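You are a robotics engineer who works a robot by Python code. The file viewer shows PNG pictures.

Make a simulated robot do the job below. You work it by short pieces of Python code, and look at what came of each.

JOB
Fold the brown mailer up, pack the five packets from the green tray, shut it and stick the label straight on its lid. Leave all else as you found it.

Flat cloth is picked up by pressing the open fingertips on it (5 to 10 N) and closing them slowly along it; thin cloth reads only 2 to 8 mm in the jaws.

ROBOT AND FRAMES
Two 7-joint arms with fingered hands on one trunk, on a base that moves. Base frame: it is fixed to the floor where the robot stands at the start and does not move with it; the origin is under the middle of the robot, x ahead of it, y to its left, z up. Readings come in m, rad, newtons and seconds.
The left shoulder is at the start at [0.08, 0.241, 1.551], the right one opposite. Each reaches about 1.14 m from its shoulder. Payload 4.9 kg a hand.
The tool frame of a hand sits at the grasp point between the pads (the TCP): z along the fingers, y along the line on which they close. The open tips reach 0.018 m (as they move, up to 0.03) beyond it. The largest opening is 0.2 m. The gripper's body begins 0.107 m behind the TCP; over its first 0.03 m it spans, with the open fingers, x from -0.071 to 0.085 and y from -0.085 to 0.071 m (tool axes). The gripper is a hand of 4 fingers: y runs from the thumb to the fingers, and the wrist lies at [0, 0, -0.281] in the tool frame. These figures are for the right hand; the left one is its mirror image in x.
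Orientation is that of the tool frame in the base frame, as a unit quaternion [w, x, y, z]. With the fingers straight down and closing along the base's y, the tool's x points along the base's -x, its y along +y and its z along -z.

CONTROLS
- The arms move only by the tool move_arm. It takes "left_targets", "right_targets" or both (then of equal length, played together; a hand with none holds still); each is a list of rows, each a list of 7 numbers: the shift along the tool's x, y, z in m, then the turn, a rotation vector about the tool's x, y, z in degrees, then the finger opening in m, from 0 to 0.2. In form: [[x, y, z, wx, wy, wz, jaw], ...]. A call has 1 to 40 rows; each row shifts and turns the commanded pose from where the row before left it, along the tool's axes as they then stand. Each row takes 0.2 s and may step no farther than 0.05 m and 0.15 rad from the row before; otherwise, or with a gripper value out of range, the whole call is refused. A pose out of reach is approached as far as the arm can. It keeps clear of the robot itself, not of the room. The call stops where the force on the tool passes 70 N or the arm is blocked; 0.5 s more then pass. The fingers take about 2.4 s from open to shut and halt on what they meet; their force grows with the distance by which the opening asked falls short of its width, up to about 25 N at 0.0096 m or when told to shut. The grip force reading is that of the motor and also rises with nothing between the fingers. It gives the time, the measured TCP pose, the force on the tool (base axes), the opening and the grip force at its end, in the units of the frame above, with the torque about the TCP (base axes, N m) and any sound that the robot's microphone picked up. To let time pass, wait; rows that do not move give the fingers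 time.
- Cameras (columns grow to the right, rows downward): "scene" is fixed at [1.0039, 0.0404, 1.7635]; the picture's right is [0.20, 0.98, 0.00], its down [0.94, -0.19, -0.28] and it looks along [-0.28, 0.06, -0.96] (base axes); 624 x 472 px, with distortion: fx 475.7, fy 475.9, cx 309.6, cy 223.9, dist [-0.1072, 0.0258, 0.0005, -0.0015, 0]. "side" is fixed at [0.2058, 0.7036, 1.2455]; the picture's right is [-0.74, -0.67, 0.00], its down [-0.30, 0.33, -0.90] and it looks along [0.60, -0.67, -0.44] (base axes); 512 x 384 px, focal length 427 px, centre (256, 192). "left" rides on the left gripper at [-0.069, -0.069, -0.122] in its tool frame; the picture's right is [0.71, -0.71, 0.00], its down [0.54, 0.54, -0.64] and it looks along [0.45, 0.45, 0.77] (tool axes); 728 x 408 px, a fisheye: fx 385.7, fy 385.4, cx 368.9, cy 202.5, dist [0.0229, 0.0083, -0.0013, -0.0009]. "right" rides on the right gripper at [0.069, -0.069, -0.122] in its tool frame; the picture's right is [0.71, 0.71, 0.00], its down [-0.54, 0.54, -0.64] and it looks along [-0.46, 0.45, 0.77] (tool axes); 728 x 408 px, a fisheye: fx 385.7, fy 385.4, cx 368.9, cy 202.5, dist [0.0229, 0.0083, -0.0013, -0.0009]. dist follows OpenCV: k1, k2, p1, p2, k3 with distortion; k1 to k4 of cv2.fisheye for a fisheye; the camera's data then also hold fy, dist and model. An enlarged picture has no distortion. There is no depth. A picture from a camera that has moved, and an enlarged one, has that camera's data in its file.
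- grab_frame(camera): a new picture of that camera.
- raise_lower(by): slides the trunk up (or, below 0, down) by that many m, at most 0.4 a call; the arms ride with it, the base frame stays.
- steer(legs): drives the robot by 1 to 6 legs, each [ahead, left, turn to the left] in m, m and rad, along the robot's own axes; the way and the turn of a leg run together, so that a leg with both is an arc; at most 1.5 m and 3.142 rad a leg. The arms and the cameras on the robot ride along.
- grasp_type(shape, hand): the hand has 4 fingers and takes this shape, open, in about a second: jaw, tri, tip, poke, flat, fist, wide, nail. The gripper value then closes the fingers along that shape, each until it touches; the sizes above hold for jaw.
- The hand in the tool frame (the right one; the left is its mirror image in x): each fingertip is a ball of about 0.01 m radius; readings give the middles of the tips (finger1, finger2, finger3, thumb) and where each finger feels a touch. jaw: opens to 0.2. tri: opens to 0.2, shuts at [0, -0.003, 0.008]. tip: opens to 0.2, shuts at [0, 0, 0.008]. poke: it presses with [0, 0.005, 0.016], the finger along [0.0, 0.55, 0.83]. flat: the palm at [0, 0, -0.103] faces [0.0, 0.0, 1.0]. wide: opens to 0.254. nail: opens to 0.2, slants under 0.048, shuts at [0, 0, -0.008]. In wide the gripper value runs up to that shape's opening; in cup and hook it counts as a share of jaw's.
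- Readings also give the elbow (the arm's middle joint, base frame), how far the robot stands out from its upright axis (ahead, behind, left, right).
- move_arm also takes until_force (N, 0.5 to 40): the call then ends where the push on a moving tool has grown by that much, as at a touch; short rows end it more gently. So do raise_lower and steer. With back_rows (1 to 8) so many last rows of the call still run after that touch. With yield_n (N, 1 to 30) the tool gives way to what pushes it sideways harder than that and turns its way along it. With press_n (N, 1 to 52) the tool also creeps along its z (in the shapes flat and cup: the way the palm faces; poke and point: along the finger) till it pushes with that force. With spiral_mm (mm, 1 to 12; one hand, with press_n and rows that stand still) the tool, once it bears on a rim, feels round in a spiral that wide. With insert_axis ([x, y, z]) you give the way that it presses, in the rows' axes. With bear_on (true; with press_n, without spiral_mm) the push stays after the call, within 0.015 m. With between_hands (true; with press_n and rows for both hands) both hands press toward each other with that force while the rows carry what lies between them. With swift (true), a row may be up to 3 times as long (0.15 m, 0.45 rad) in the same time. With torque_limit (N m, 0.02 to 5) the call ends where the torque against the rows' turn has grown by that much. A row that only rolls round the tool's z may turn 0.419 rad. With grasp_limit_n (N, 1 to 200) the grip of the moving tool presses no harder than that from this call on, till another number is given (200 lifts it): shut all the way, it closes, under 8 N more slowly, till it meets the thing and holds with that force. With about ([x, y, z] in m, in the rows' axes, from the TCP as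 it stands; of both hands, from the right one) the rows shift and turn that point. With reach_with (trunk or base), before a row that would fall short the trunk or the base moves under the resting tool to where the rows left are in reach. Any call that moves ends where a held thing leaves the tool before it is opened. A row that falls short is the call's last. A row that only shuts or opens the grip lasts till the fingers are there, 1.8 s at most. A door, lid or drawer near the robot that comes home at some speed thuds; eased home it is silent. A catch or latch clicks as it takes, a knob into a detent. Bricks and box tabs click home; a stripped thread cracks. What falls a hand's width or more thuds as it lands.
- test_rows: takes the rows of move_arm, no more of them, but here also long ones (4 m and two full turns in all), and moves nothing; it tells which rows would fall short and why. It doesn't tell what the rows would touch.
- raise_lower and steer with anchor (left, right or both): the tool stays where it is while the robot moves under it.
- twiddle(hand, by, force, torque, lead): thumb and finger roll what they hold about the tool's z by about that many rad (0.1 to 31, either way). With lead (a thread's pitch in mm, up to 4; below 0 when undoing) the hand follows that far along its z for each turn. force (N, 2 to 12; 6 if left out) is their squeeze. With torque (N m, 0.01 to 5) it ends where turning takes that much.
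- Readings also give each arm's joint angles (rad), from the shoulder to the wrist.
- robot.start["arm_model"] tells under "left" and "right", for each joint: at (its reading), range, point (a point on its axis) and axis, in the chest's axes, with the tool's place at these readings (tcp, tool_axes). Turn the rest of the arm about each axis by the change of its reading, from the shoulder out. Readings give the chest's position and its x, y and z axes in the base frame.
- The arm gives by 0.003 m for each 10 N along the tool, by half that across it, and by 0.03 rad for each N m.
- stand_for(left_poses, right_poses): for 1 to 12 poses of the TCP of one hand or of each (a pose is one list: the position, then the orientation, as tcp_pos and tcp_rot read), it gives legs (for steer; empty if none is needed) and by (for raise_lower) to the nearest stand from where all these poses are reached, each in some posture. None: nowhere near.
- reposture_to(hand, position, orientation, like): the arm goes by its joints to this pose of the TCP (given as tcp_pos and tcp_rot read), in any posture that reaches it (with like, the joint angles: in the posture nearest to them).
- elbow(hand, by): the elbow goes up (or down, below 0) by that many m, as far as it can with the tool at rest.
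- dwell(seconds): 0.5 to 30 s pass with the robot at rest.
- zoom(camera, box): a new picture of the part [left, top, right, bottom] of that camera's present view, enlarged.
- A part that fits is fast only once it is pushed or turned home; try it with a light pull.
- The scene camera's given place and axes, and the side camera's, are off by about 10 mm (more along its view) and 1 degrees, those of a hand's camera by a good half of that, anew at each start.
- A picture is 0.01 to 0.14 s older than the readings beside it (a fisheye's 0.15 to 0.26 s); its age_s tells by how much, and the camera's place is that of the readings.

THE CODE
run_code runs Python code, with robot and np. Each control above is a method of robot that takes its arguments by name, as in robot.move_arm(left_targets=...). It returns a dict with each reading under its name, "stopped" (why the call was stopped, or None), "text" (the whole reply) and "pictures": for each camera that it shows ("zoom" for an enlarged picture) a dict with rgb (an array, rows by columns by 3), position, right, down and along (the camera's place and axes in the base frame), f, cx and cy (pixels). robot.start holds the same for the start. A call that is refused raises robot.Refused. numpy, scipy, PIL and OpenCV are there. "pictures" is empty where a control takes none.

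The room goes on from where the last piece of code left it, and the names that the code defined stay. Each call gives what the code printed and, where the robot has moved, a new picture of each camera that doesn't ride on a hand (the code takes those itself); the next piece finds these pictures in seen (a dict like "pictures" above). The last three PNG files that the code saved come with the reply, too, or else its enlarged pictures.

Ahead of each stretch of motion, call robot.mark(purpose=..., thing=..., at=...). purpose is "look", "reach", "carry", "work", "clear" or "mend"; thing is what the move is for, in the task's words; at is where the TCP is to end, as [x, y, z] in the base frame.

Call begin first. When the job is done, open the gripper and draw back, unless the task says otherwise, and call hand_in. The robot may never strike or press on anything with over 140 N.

Request:
begin()

```text
The code runs in /workdir/runs/start0.
t: 0.0
left_tcp_pos: [0.5621, 0.17, 0.9694]
left_tcp_rot: [0.0, 0.001, 1.0, 0.0]
left_contact_force: [0.0, -0.8, 0.4]
left_torque: [-0.02, -0.04, -0.01]
left_grip_width: 0.1998
left_gripper_force: 0.1
left_shape: jaw
left_fingertips: [[-0.1104, 0.0012, 0.0086], [-0.0004, 0.1101, 0.0076], [0.1098, 0.0001, 0.0078], [-0.0007, -0.1107, 0.0083]]
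left_joint angles: [-0.127, 0.117, -0.019, 1.897, 0.002, -2.012, 1.719]
left_elbow: [0.1747, 0.2293, 1.1126]
right_tcp_pos: [0.4912, -0.3215, 0.9258]
right_tcp_rot: [0.0, 0.0, 1.0, 0.0]
right_contact_force: [-0.6, -0.1, 0.2]
right_torque: [0.0, -0.02, 0.0]
right_grip_width: 0.2
right_gripper_force: 0.1
right_shape: jaw
right_fingertips: [[0.1095, -0.0002, 0.0079], [0.0003, 0.1085, 0.0081], [-0.1084, 0.0002, 0.0081], [-0.0003, -0.1099, 0.0076]]
right_joint angles: [0.093, -0.059, 0.096, 1.988, 0.007, -1.929, -1.758]
right_elbow: [0.092, -0.2452, 1.098]
trunk travel left (down, up): [-0.569, 0.271]
robot x, y, heading: [-0.0001, -0.0002, -0.001]
stands out: [0.683, 0.3, 0.328, 0.442]
chest position: [0.0042, -0.0004, 1.5509]
chest axes: [[1.0, 0.0, -0.0028], [0.0, 1.0, 0.0004], [0.0028, -0.0004, 1.0]]
at 0 s; pictures: scene, side
```

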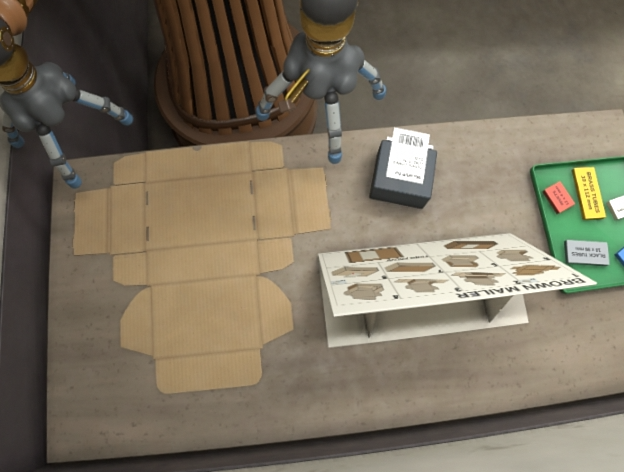

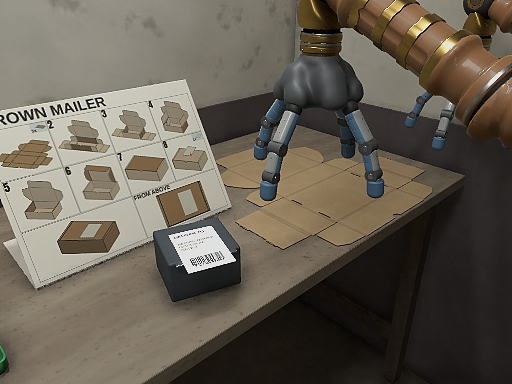

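```python
from PIL import Image
import cv2, os
def save(p,name):
    Image.fromarray(p['rgb'] if isinstance(p,dict) else p).save(name)
print(robot.start.keys())
print(robot.start['arm_model'])
r=robot.zoom(camera='side',box=[0,70,240,290]); save(r['pictures']['zoom'],'a.png'); print({k:v for k,v in r['pictures']['zoom'].items() if k!='rgb'}, r['pictures']['zoom']['rgb'].shape)
r=robot.zoom(camera='scene',box=[310,220,610,360]); save(r['pictures']['zoom'],'b.png')
r=robot.zoom(camera='scene',box=[50,120,350,410]); save(r['pictures']['zoom'],'c.png')
```

```text
dict_keys(['stopped', 'text', 't', 'left_tcp_pos', 'left_tcp_rot', 'left_contact_force', 'left_torque', 'left_grip_width', 'left_gripper_force', 'left_shape', 'left_fingertips', 'left_joint angles', 'left_elbow', 'right_tcp_pos', 'right_tcp_rot', 'right_contact_force', 'right_torque', 'right_grip_width', 'right_gripper_force', 'right_shape', 'right_fingertips', 'right_joint angles', 'right_elbow', 'trunk travel left (down, up)', 'robot x, y, heading', 'stands out', 'chest position', 'chest axes', 'pictures', 'arm_model'])
{'left': {'at': [-0.12793, 0.11694, -0.01955, 1.89752, 0.00209, -2.01184, 1.71915], 'range': [[-1.8675, 1.8675], [-1.15192, 2.16421], [-2.56563, 2.56563], [0.03491, 2.56563], [-2.86234, 2.86234], [-2.00713, 2.00713], [-3.00197, 3.00197]], 'point': [[0.0753, 0.2416, 0.1106], [0.0756, 0.2416, 0.0003], [0.0915, 0.2395, -0.1329], [0.1693, 0.2287, -0.4388], [0.3048, 0.2085, -0.4191], [0.5552, 0.171, -0.2979], [0.5556, 0.171, -0.3679]], 'axis': [[-0.0028, 0.0004, 1.0], [-0.1276, -0.9918, 0.0], [-0.1186, 0.0153, 0.9928], [-0.1469, -0.9892, -0.0023], [-0.892, 0.1335, -0.4318], [-0.1478, -0.989, -0.0004], [-0.0055, 0.0005, 1.0]], 'slides': [False, False, False, False, False, False, False], 'tcp': [0.5568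, 0.1709, -0.5786], 'tool_axes': [[-1.0, 0.0001, -0.0055], [0.0001, 1.0, -0.0005], [0.0055, -0.0005, -1.0]]}, 'right': {'at': [0.09285, -0.05882, 0.09547, 1.9881, 0.00628, -1.92772, -1.75667], 'range': [[-1.8675, 1.8675], [-1.15192, 2.16421], [-2.56563, 2.56563], [0.03491, 2.56563], [-2.86234, 2.86234], [-2.00713, 2.00713], [-3.00197, 3.00197]], 'point': [[0.0753, -0.2403, 0.1108], [0.0756, -0.2403, 0.0005], [0.0681, -0.2396, -0.1335], [0.0913, -0.2458, -0.4484], [0.2271, -0.2716, -0.4403], [0.4851, -0.3202, -0.341], [0.4854, -0.3202, -0.411]], 'axis': [[0.0028, -0.0004, -1.0], [-0.0927, -0.9957, 0.0001], [-0.0557, 0.0051, -0.9984], [-0.1871, -0.9823, 0.0055], [0.9192, -0.1731, 0.3538], [-0.1849, -0.9828, -0.0004], [0.0046, -0.0004, -1.0]], 'slides': [False, False, False, False, False, False, False], 'tcp': [0.4864, -0.3203, -0.6217], 'tool_axes': [[-1.0, 0.0001, -0.0046], [0.0001, 1.0, -0.0004], [0.0046, -0.0004, -1.0]]}}
{'position': array([0.2058, 0.7036, 1.2455]), 'right': array([-0.7428, -0.6695,  0.    ]), 'down': array([-0.2955,  0.3278, -0.8973]), 'along': array([ 0.6008, -0.6665, -0.4414]), 'f': 745.1, 'cx': 446.8, 'cy': 212.9, 'age_s': 0.07} (384, 512, 3)
at 0 s; pictures: a.png, b.png, c.png
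```

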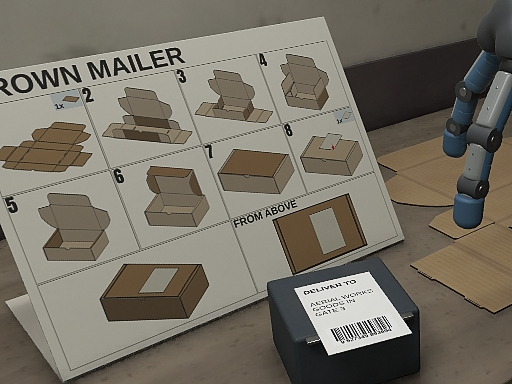

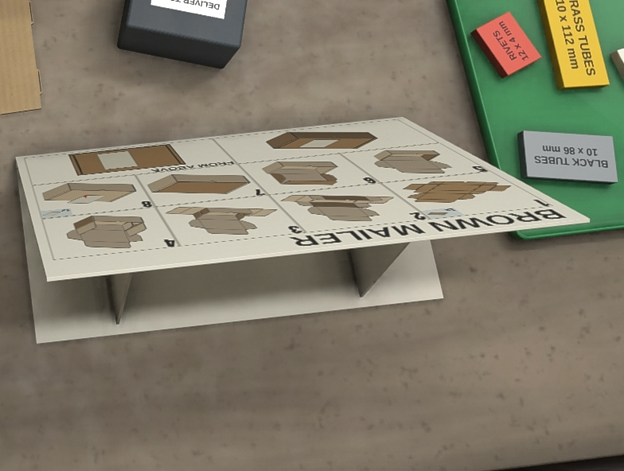

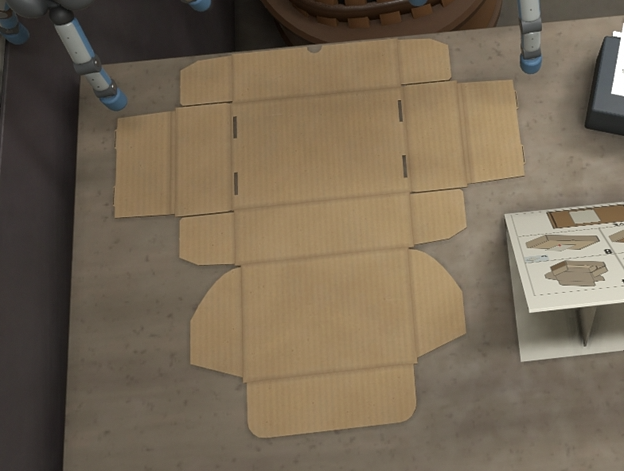

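```python
def zoom(cam,box,name=None):
    r=robot.zoom(camera=cam,box=list(box)); p=r['pictures']['zoom']
    if name: save(p,name)
    return p
ims=[zoom('side',b)['rgb'] for b in ([0,110,104,188],[80,95,184,173],[10,160,114,238],[110,125,214,203])]
save(np.vstack([np.hstack(ims[:2]),np.hstack(ims[2:])]),'a.png')
ims=[zoom('side',b)['rgb'] for b in ([40,200,144,278],[130,170,234,248],[140,200,260,290],[200,130,460,270])]
print([i.shape for i in ims])
save(np.vstack([np.hstack(ims[:2]),np.hstack(ims[2:])]),'b.png')
ims=[zoom('scene',b)['rgb'] for b in ([500,140,624,300],[350,110,470,220])]
print([i.shape for i in ims])
save(np.hstack(ims),'c.png')
```

```text
[(384, 512, 3), (384, 512, 3), (384, 512, 3), (384, 512, 3)]
[(471, 624, 3), (471, 624, 3)]
at 0 s; pictures: a.png, b.png, c.png
```

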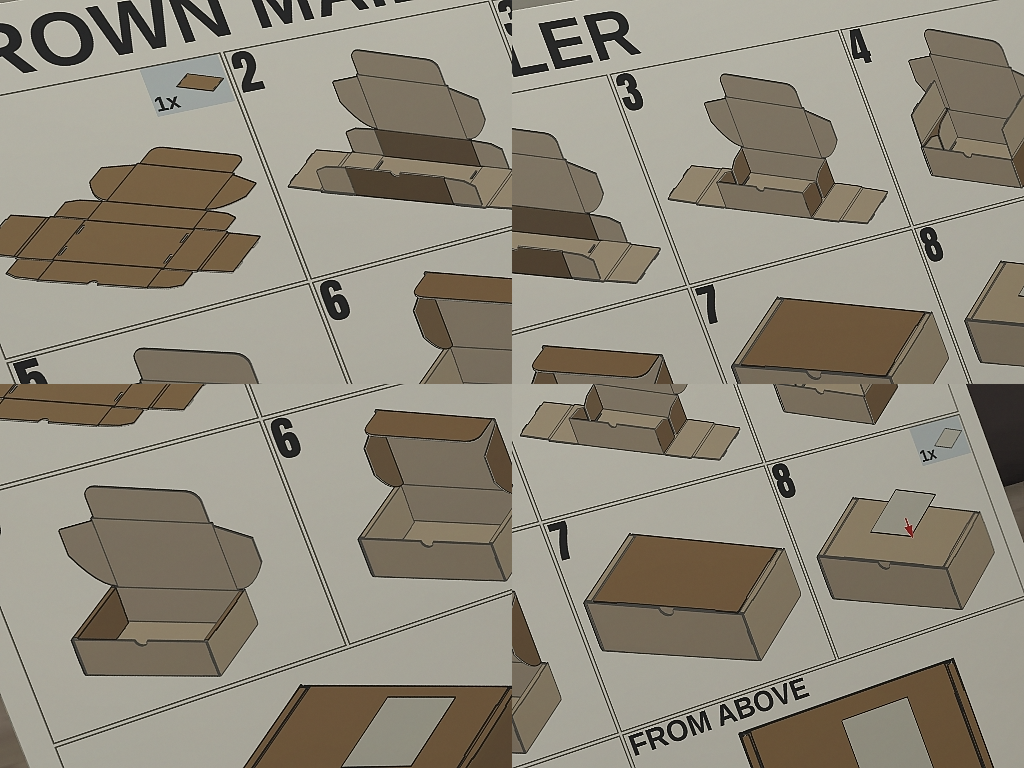

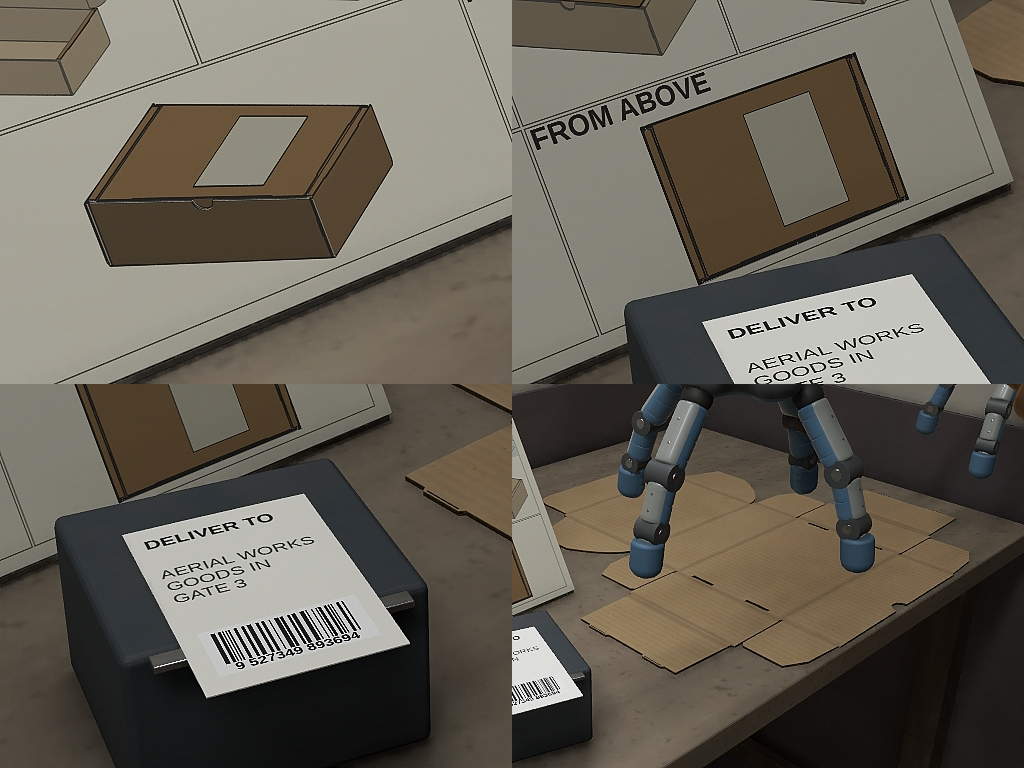

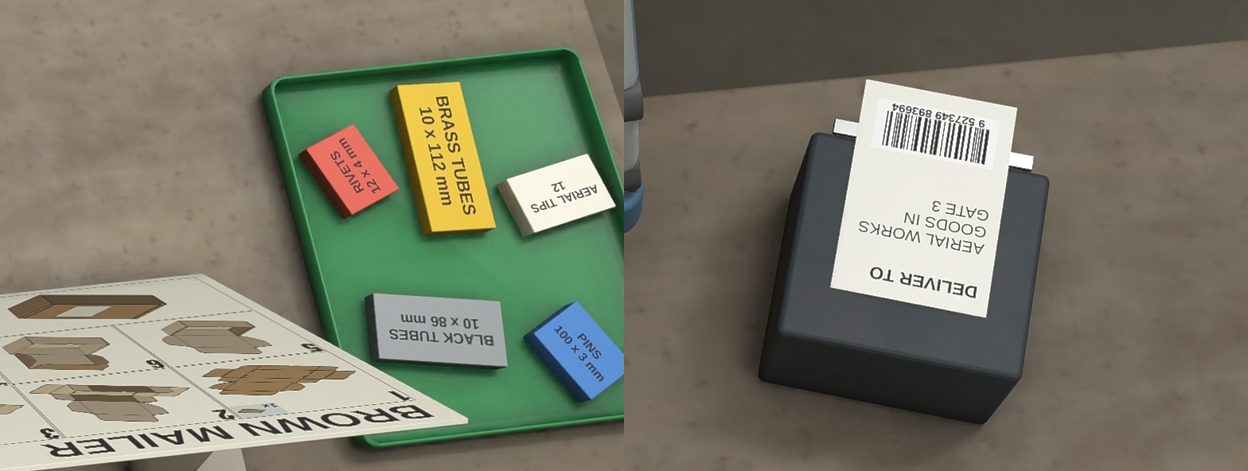

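```python
L=robot.grab_frame(camera='left')['pictures']['left']; R=robot.grab_frame(camera='right')['pictures']['right']
save(L,'a.png'); save(R,'b.png')
for p in (L,R): print({k:v for k,v in p.items() if k!='rgb'})
S=robot.grab_frame(camera='scene')['pictures']['scene']; print({k:v for k,v in S.items() if k!='rgb'})
```

```text
{'position': array([0.6314, 0.1011, 1.0916]), 'right': array([-0.7067, -0.7075,  0.    ]), 'down': array([-0.5414,  0.5406,  0.644 ]), 'along': array([-0.4557,  0.455 , -0.765 ]), 'f': 385.7, 'cx': 368.9, 'cy': 202.5, 'fy': 385.4, 'dist': array([ 0.0229,  0.0083, -0.0013, -0.0009]), 'model': 'fisheye', 'age_s': 0.192}
{'position': array([ 0.4217, -0.3902,  1.0486]), 'right': array([-7.070e-01,  7.072e-01,  5.000e-04]), 'down': array([0.5425, 0.5419, 0.6419]), 'along': array([ 0.4537,  0.4542, -0.7668]), 'f': 385.7, 'cx': 368.9, 'cy': 202.5, 'fy': 385.4, 'dist': array([ 0.0229,  0.0083, -0.0013, -0.0009]), 'model': 'fisheye', 'age_s': 0.186}
{'position': array([1.0039, 0.0404, 1.7635]), 'right': array([0.202 , 0.9794, 0.    ]), 'down': array([ 0.9396, -0.1937, -0.2823]), 'along': array([-0.2764,  0.057 , -0.9593]), 'f': 475.7, 'cx': 309.6, 'cy': 223.9, 'fy': 475.9, 'dist': array([-0.1072,  0.0258,  0.0005, -0.0015,  0.    ]), 'model': 'radial', 'age_s': 0.069}
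at 0 s; pictures: a.png, b.png
```

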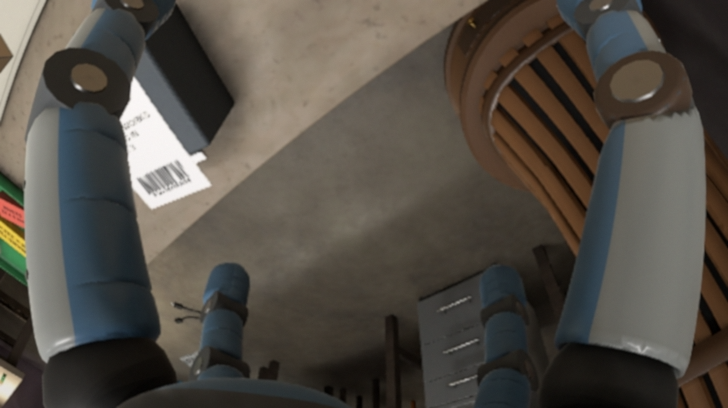

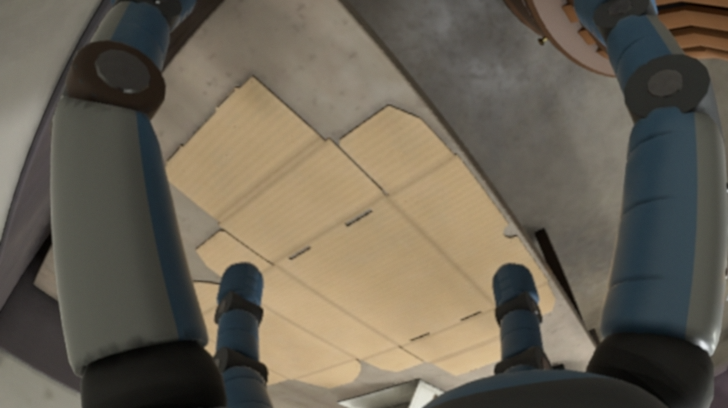

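```python
def ray(p,u,v):
    m=p.get('model')
    if m=='fisheye':
        K=np.array([[p['f'],0,p['cx']],[0,p['fy'],p['cy']],[0,0,1]])
        n=cv2.fisheye.undistortPoints(np.array([[[u,v]]],float),K,np.array(p['dist']))[0,0]
    elif m=='radial':
        K=np.array([[p['f'],0,p['cx']],[0,p['fy'],p['cy']],[0,0,1]])
        n=cv2.undistortPoints(np.array([[[u,v]]],float),K,np.array(p['dist']))[0,0]
    else:
        n=np.array([(u-p['cx'])/p['f'],(v-p['cy'])/p['f']])
    d=n[0]*np.array(p['right'])+n[1]*np.array(p['down'])+np.array(p['along'])
    return np.array(p['position']),d/np.linalg.norm(d)
def onz(p,u,v,z):
    o,d=ray(p,u,v); return o+d*(z-o[2])/d[2]
def tri(*obs):
    A=np.zeros((3,3));b=np.zeros(3);rs=[]
    for p,u,v in obs:
        o,d=ray(p,u,v);M=np.eye(3)-np.outer(d,d);A+=M;b+=M@o;rs.append((o,M))
    x=np.linalg.solve(A,b)
    return x,[round(float(np.linalg.norm(M@(x-o))),4) for o,M in rs]
def proj(p,X):
    X=np.atleast_2d(X)-np.array(p['position'])
    c=np.stack([X@np.array(p['right']),X@np.array(p['down']),X@np.array(p['along'])],1)
    m=p.get('model')
    if m in('fisheye','radial'):
        K=np.array([[p['f'],0,p['cx']],[0,p['fy'],p['cy']],[0,0,1]])
        if m=='fisheye': return cv2.fisheye.projectPoints(c[None],np.zeros(3),np.zeros(3),K,np.array(p['dist']))[0][0]
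        return cv2.projectPoints(c,np.zeros(3),np.zeros(3),K,np.array(p['dist']))[0][:,0]
    return np.stack([p['cx']+p['f']*c[:,0]/c[:,2],p['cy']+p['f']*c[:,1]/c[:,2]],1)
np.set_printoptions(precision=4,suppress=True,linewidth=150)
def up(p,k=2):
    q=dict(p); q['rgb']=cv2.resize(p['rgb'],None,fx=k,fy=k,interpolation=cv2.INTER_CUBIC)
    q['f']=p['f']*k; q['cx']=(p['cx']+.5)*k-.5; q['cy']=(p['cy']+.5)*k-.5
    if 'fy' in p: q['fy']=p['fy']*k
    return q
Zs=up(zoom('scene',[60,130,340,290]));save(Zs,'a.png')
Zr=up(zoom('right',[160,60,570,400]));save(Zr,'b.png')
Zd=up(zoom('side',[205,130,445,260]));save(Zd,'c.png')
print(Zs['rgb'].shape,Zr['rgb'].shape,Zd['rgb'].shape)
```

```text
(942, 1248, 3) (1456, 1456, 3) (768, 1024, 3)
at 0 s; pictures: a.png, b.png, c.png
```

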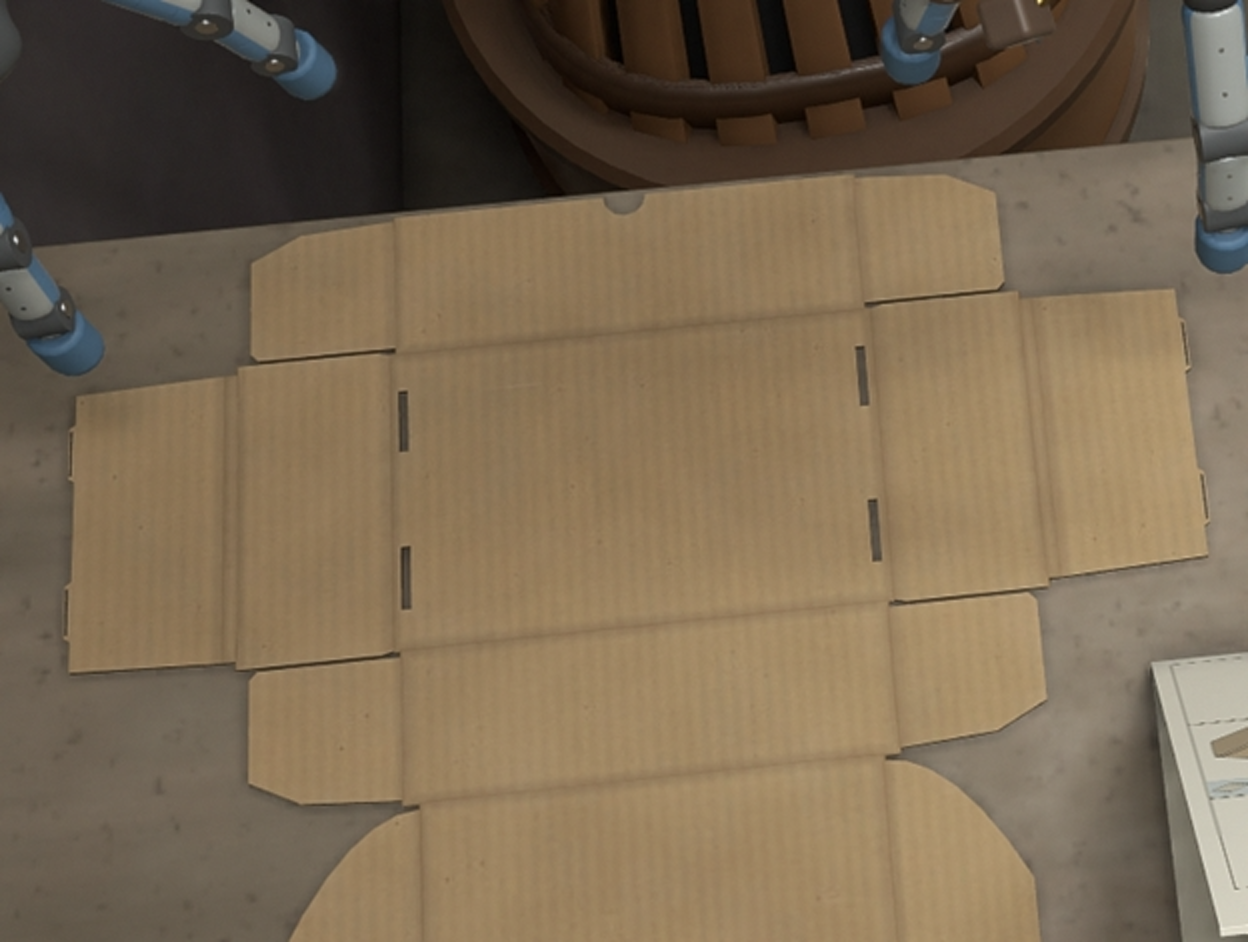

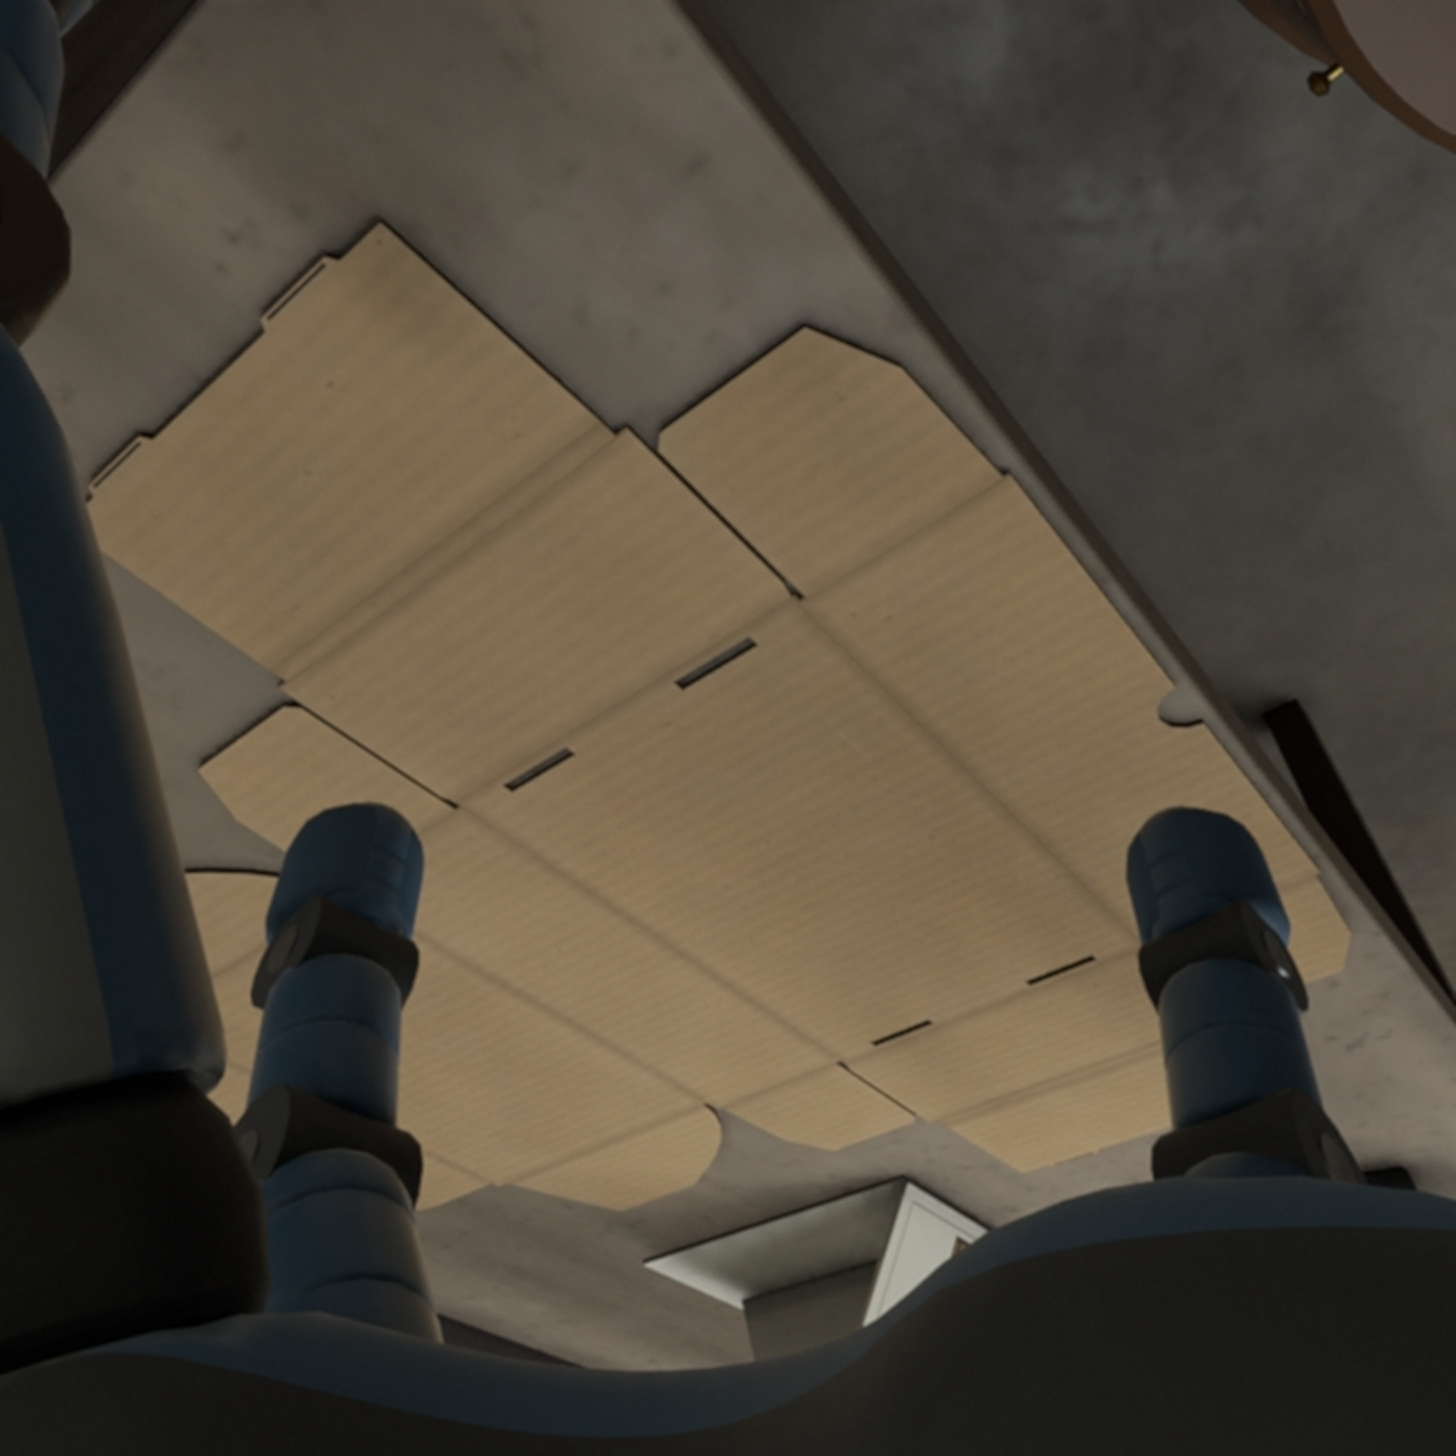

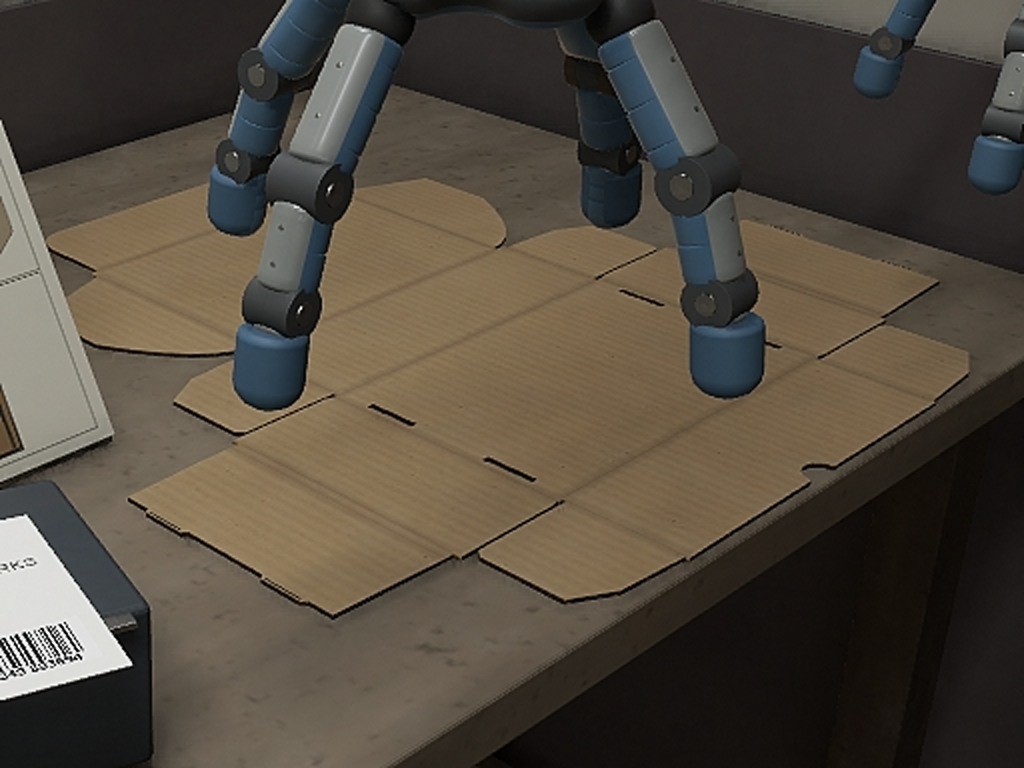

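```python
from scipy.spatial.transform import Rotation as Rot
from scipy.optimize import least_squares
def q2R(q): return Rot.from_quat([q[1],q[2],q[3],q[0]]).as_matrix()
def R2q(R): q=Rot.from_matrix(R).as_quat(); return [q[3],q[0],q[1],q[2]]
obs={
'sRf':{'s':(403,421),'r':(715,663)},
'sRb':{'s':(406,577),'r':(539,769),'d':(641,297)},
'sLf':{'s':(862,375),'r':(1061,970),'d':(510,469)},
'sLb':{'s':(875,530),'r':(902,1033),'d':(392,414)},
'iRf':{'s':(77,396),'r':(380,222),'d':(938,282)},
'iLf':{'s':(1174,290),'d':(332,613)},
'iLb':{'s':(1208,555),'r':(1022,1171),'d':(129,499)},
'bRf':{'s':(396,351),'r':(800,596),'d':(819,357)},
'bRb':{'s':(400,653),'r':(457,805),'d':(597,278)},
'bLf':{'s':(865,305),'d':(563,501)},
'bLb':{'s':(889,603),'r':(840,1064),'d':(334,396)},
'wRf':{'s':(239,367),'r':(627,428),'d':(885,322)},
'fR':{'s':(395,218),'r':(1008,473),'d':(935,401)},
'fL':{'s':(855,174),'r':(1318,876),'d':(688,558)},
}
C={'s':Zs,'r':Zr,'d':Zd}
for k,o in obs.items():
    print(k,*tri(*[(C[c],*uv) for c,uv in o.items()]), tri(*[(C[c],*uv) for c,uv in o.items() if c!='d'])[0] if 'r' in o else '')
st=robot.start
for h in('left','right'):
    P=np.array(st[h+'_tcp_pos'])+np.array(st[h+'_fingertips'])@q2R(st[h+'_tcp_rot']).T
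    print(h,P,proj(Zs,P),proj(Zd,P),proj(Zr,P) if h=='right' else '',sep='\n')
```

```text
sRf [ 0.5931 -0.2358  0.7939] [0.0031, 0.0031] [ 0.5931 -0.2358  0.7939]
sRb [ 0.6834 -0.237   0.7909] [0.0114, 0.0106, 0.0164] [ 0.6723 -0.2428  0.7901]
sLf [ 0.6252 -0.0051  0.7889] [0.0105, 0.0078, 0.015] [ 0.6162 -0.0114  0.7872]
sLb [ 0.7055 -0.0119  0.788 ] [0.0101, 0.0089, 0.0154] [ 0.696  -0.0181  0.7848]
iRf [ 0.5584 -0.3836  0.7948] [0.013, 0.0103, 0.0161] [ 0.549  -0.387   0.7996]
iLf [0.6133 0.1602 0.7964] [0.011, 0.011] 
iLb [0.7508 0.1453 0.7845] [0.0101, 0.0086, 0.0147] [0.7427 0.1396 0.7801]
bRf [ 0.5653 -0.2308  0.7931] [0.0098, 0.0086, 0.0153] [ 0.556  -0.2361  0.7946]
bRb [ 0.72   -0.2447  0.7897] [0.0109, 0.0106, 0.0159] [ 0.7093 -0.2502  0.7878]
bLf [0.5914 0.0056 0.7964] [0.0118, 0.0118] 
bLb [ 0.7435 -0.0104  0.7869] [0.0111, 0.0085, 0.0158] [ 0.7336 -0.0174  0.7843]
wRf [ 0.5586 -0.306   0.7935] [0.0116, 0.0088, 0.0158] [ 0.5492 -0.3107  0.7981]
fR [ 0.4945 -0.2236  0.7946] [0.0105, 0.0068, 0.0154] [ 0.4865 -0.229   0.799 ]
fL [0.5175 0.0087 0.79  ] [0.0116, 0.006, 0.0137] [0.51   0.003  0.7905]
left
[[0.6725 0.171  0.9608]
 [0.5627 0.2801 0.9618]
 [0.4523 0.1703 0.9616]
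 [0.5626 0.0593 0.9611]]
[[1260.4354  273.2637]
 [1447.6984   -0.2538]
 [1150.9923 -169.0303]
 [ 952.8359   91.516 ]]
[[241.8489 235.1828]
 [272.0269 401.7785]
 [721.8788 392.2452]
 [611.9315 226.2418]]

right
[[ 0.3817 -0.3217  0.9179]
 [ 0.4909 -0.213   0.9177]
 [ 0.5996 -0.3213  0.9177]
 [ 0.4915 -0.4314  0.9182]]
[[  87.4023  -56.188 ]
 [ 343.4993  108.0117]
 [ 120.4223  372.0484]
 [-143.427   197.1161]]
[[1302.3413  188.0935]
 [1007.8407  193.7175]
 [ 891.735   100.992 ]
 [1148.1015   95.2608]]
[[1513.4734  -68.0437]
 [1152.9704  883.3666]
 [ 332.8602  884.7144]
 [ -44.3186  -66.3585]]
at 0 s; pictures: none, as the robot has not moved
```

```python
def corr(p,c):
    # c: 6 vector in camera axes: shift, rotvec
    q=dict(p); M=np.stack([p['right'],p['down'],p['along']],1)
    q['position']=np.array(p['position'])+M@c[:3]
    M2=M@Rot.from_rotvec(c[3:]).as_matrix()
    q['right'],q['down'],q['along']=M2.T
    return q
PL=np.array(st['left_tcp_pos'])+np.array([[-.11,0,.008],[0,.11,.008],[.11,0,.008],[0,-.11,.008]])@q2R(st['left_tcp_rot']).T
PR=np.array(st['right_tcp_pos'])+np.array(st['right_fingertips'])@q2R(st['right_tcp_rot']).T
known=[('s',PL[0],(1222,246),3),('s',PL[3],(910,57),3),('s',PR[1],(308,72),3),('s',PR[2],(75,347),3),
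('d',PL[0],(237,212),3),('d',PL[1],(270,381),3),('d',PL[2],(727,370),3),('d',PL[3],(611,205),3),('d',PR[1],(995,178),3),('d',PR[2],(877,83),3),
('r',PR[1],(1188,872),15),('r',PR[2],(356,870),15)]
keys=list(obs)
def res(x):
    cs={'s':x[0:6],'d':x[6:12],'r':x[12:18]}; z=x[18]; pts=x[19:].reshape(-1,2)
    cc={k:corr(C[k],cs[k]) for k in cs}; r=[]
    for k,pt in zip(keys,pts):
        for c,uv in obs[k].items(): r+=list((proj(cc[c],[pt[0],pt[1],z])[0]-uv)/1.5)
    for c,P,uv,s in known: r+=list((proj(cc[c],P)[0]-uv)/s)
    for k,s in(('s',1),('d',1),('r',.6)):
        r+=list(cs[k][:3]/(np.array([.008,.008,.014])*s))+list(cs[k][3:]/(.014*s))
    return np.array(r)
x0=np.r_[np.zeros(18),.79,np.array([onz(Zs,*obs[k]['s'],.79)[:2] for k in keys]).ravel()]
o=least_squares(res,x0); x=o.x
print(o.cost,x[:18].reshape(3,6),x[18]); print(np.sqrt(np.diag(np.linalg.inv(o.jac.T@o.jac)))[18:22])
for k,pt in zip(keys,x[19:].reshape(-1,2)): print(k,pt)
print(np.round(o.fun,1))
CAL={'scene':x[0:6].copy(),'side':x[6:12].copy(),'right':x[12:18].copy(),'left':np.zeros(6)}
```

```text
31.513418016712215 [[ 0.0111 -0.0026  0.0065 -0.0162  0.004   0.0017]
 [-0.0095  0.0047  0.0017 -0.0049  0.0149  0.0015]
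 [-0.007   0.0024 -0.0018 -0.0115  0.0041 -0.005 ]] 0.7829525120264931
[0.0009 0.0009 0.001  0.0009]
sRf [ 0.6088 -0.2244]
sRb [ 0.6892 -0.2324]
sLf [0.6314 0.003 ]
sLb [ 0.712  -0.0049]
iRf [ 0.563  -0.3816]
iLf [0.6189 0.1657]
iLb [0.7575 0.1522]
bRf [ 0.5706 -0.2251]
bRb [ 0.7258 -0.2405]
bLf [0.5948 0.0111]
bLb [ 0.75  -0.004]
wRf [ 0.5636 -0.302 ]
fR [ 0.4986 -0.2169]
fL [0.5229 0.0183]
[ 0.6 -0.1 -0.3 -0.4  0.4  0.1 -0.3 -0.3  0.1  0.8  0.1  0.  -0.3 -0.2  0.   0.7 -0.2 -0.2 -0.3 -0.3 -0.5  0.9  1.3  0.2 -0.3 -0.4  0.2 -0.8 -0.
  0.6  0.2  0.7 -0.7 -0.4  0.7  1.  -0.5 -1.1 -1.4 -0.4  0.2  0.7 -0.4  1.  -1.  -0.3  0.3  0.4 -0.7  0.2  0.4  0.1  0.3 -0.4  0.7  0.1  0.  -0.7
  0.3 -1.   0.1 -0.1  0.1  0.1  0.2 -1.3 -0.7 -0.  -0.1  0.8  0.7  0.6  0.   0.7  0.3 -0.4 -0.1  0.2  0.5 -1.1  2.4  0.2 -2.5  1.6  0.2 -0.8  0.9
  0.2  1.3 -0.3 -1.7 -0.2 -1.2  0.3  0.2 -1.   0.4  0.3 -0.6 -1.   0.8 -1.   1.4 -0.3  0.5 -1.2  0.3  0.1 -1.2  0.6  0.1 -0.4  1.1  0.1 -1.5  0.5
 -0.2 -1.4  0.5 -0.6]
at 0 s; pictures: none, as the robot has not moved
```

```python
P={k:pt for k,pt in zip(keys,x[19:].reshape(-1,2))}
cen=(P['sRf']+P['sRb']+P['sLf']+P['sLb'])/4
vv=(P['sLf']+P['sLb']-P['sRf']-P['sRb']); yaw=np.arctan2(-vv[0],vv[1]); print(cen,np.degrees(yaw))
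ZT=0.780
BOX={'c':np.array([cen[0],cen[1],ZT]),'yaw':yaw}
def RB(): return Rot.from_euler('z',BOX['yaw']).as_matrix()
def b2w(p): return BOX['c']+np.asarray(p,float)@RB().T
def w2b(p): return (np.asarray(p,float)-BOX['c'])@RB()
def Z(cam,box,k=2):
    return corr(up(zoom(cam,box),k),CAL[cam])
def G(cam): return corr(robot.grab_frame(camera=cam)['pictures'][cam],CAL[cam])
def rect(p,ur,vr,z,s=2500,grid=0.02,name=None):
    # picture: up = +u (away from robot), left = +v
    us=np.arange(ur[1],ur[0],-1/s); vs=np.arange(vr[1],vr[0],-1/s)
    U,V=np.meshgrid(us,vs,indexing='ij')
    X=b2w(np.stack([U.ravel(),V.ravel(),np.full(U.size,z)],1))
    uv=proj(p,X).reshape(U.shape+(2,)).astype(np.float32)
    im=cv2.remap(p['rgb'],uv[...,0],uv[...,1],cv2.INTER_CUBIC)
    if grid:
        ov=im.copy()
        for u in np.arange(np.ceil(ur[0]/grid),ur[1]/grid)*grid:
            y=int(round((ur[1]-u)*s)); cv2.line(ov,(0,y),(im.shape[1],y),(0,255,255),1); cv2.putText(im,'%d'%round(u*1000),(2,y-2),0,.4,(255,255,0),1)
        for v in np.arange(np.ceil(vr[0]/grid),vr[1]/grid)*grid:
            xx=int(round((vr[1]-v)*s)); cv2.line(ov,(xx,0),(xx,im.shape[0]),(0,255,255),1); cv2.putText(im,'%d'%round(v*1000),(xx+2,12),0,.4,(255,255,0),1)
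        im=cv2.addWeighted(im,.75,ov,.25,0)
    if name: save(im,name)
    return im
p=Z('scene',[40,110,360,410])
rect(p,(-.18,.42),(-.32,.32),.003,s=2200,name='a.png')
for k in P: print(k,w2b([*P[k],.783]))
```

```text
[ 0.6603 -0.1147] -5.6920647799827035
sRf [-0.0404 -0.1143  0.003 ]
sRb [ 0.0404 -0.1142  0.003 ]
sLf [-0.0405  0.1142  0.003 ]
sLb [0.0405 0.1144 0.003 ]
iRf [-0.0704 -0.2752  0.003 ]
iLf [-0.069   0.2749  0.003 ]
iLb [0.0702 0.2752 0.003 ]
bRf [-0.0784 -0.1187  0.003 ]
bRb [ 0.0776 -0.1187  0.003 ]
bLf [-0.0777  0.1187  0.003 ]
bLb [0.0782 0.119  0.003 ]
wRf [-0.0777 -0.196   0.003 ]
fR [-0.1508 -0.1177  0.003 ]
fL [-0.15    0.1187  0.003 ]
at 0 s; pictures: a.png
```

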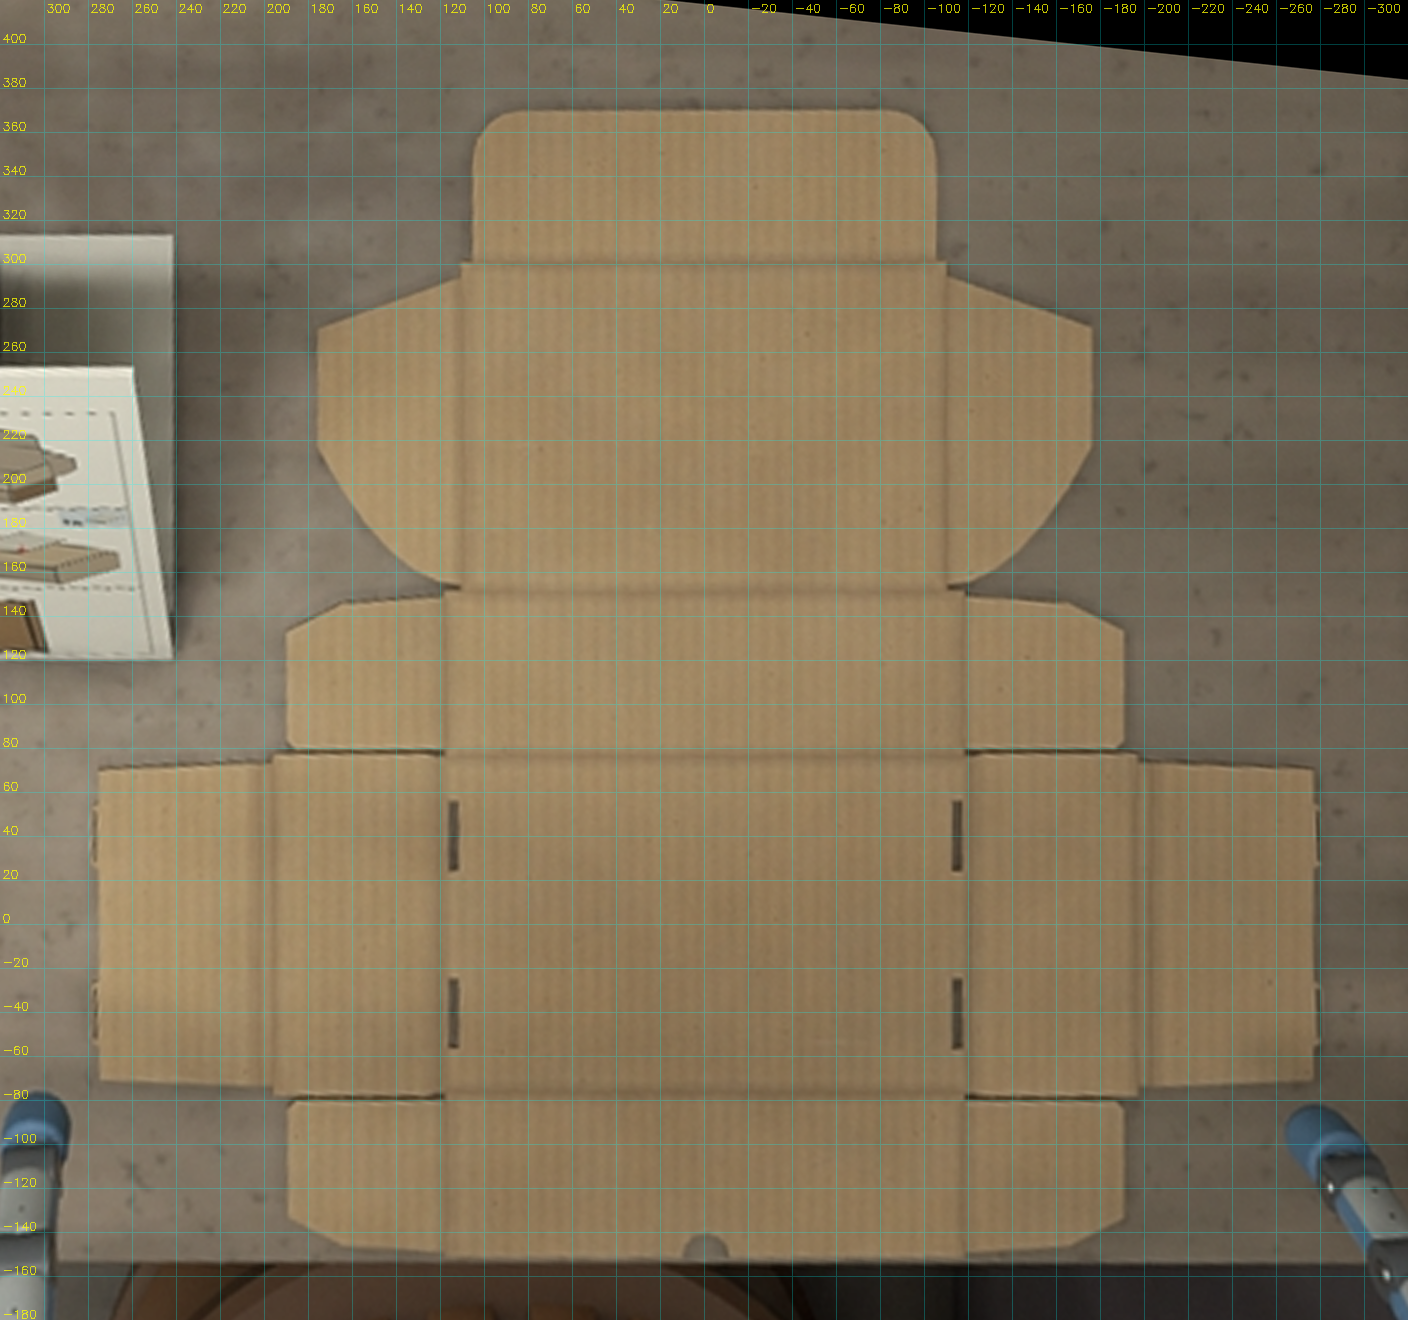

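```python
Sc=up(G('scene')); Sd=up(G('side'))
save(Sc,'a.png'); save(Sd,'b.png')
zr=Z('right',[0,0,400,408],1); save(zr,'c.png')
```

```text
at 0 s; pictures: a.png, b.png, c.png
```

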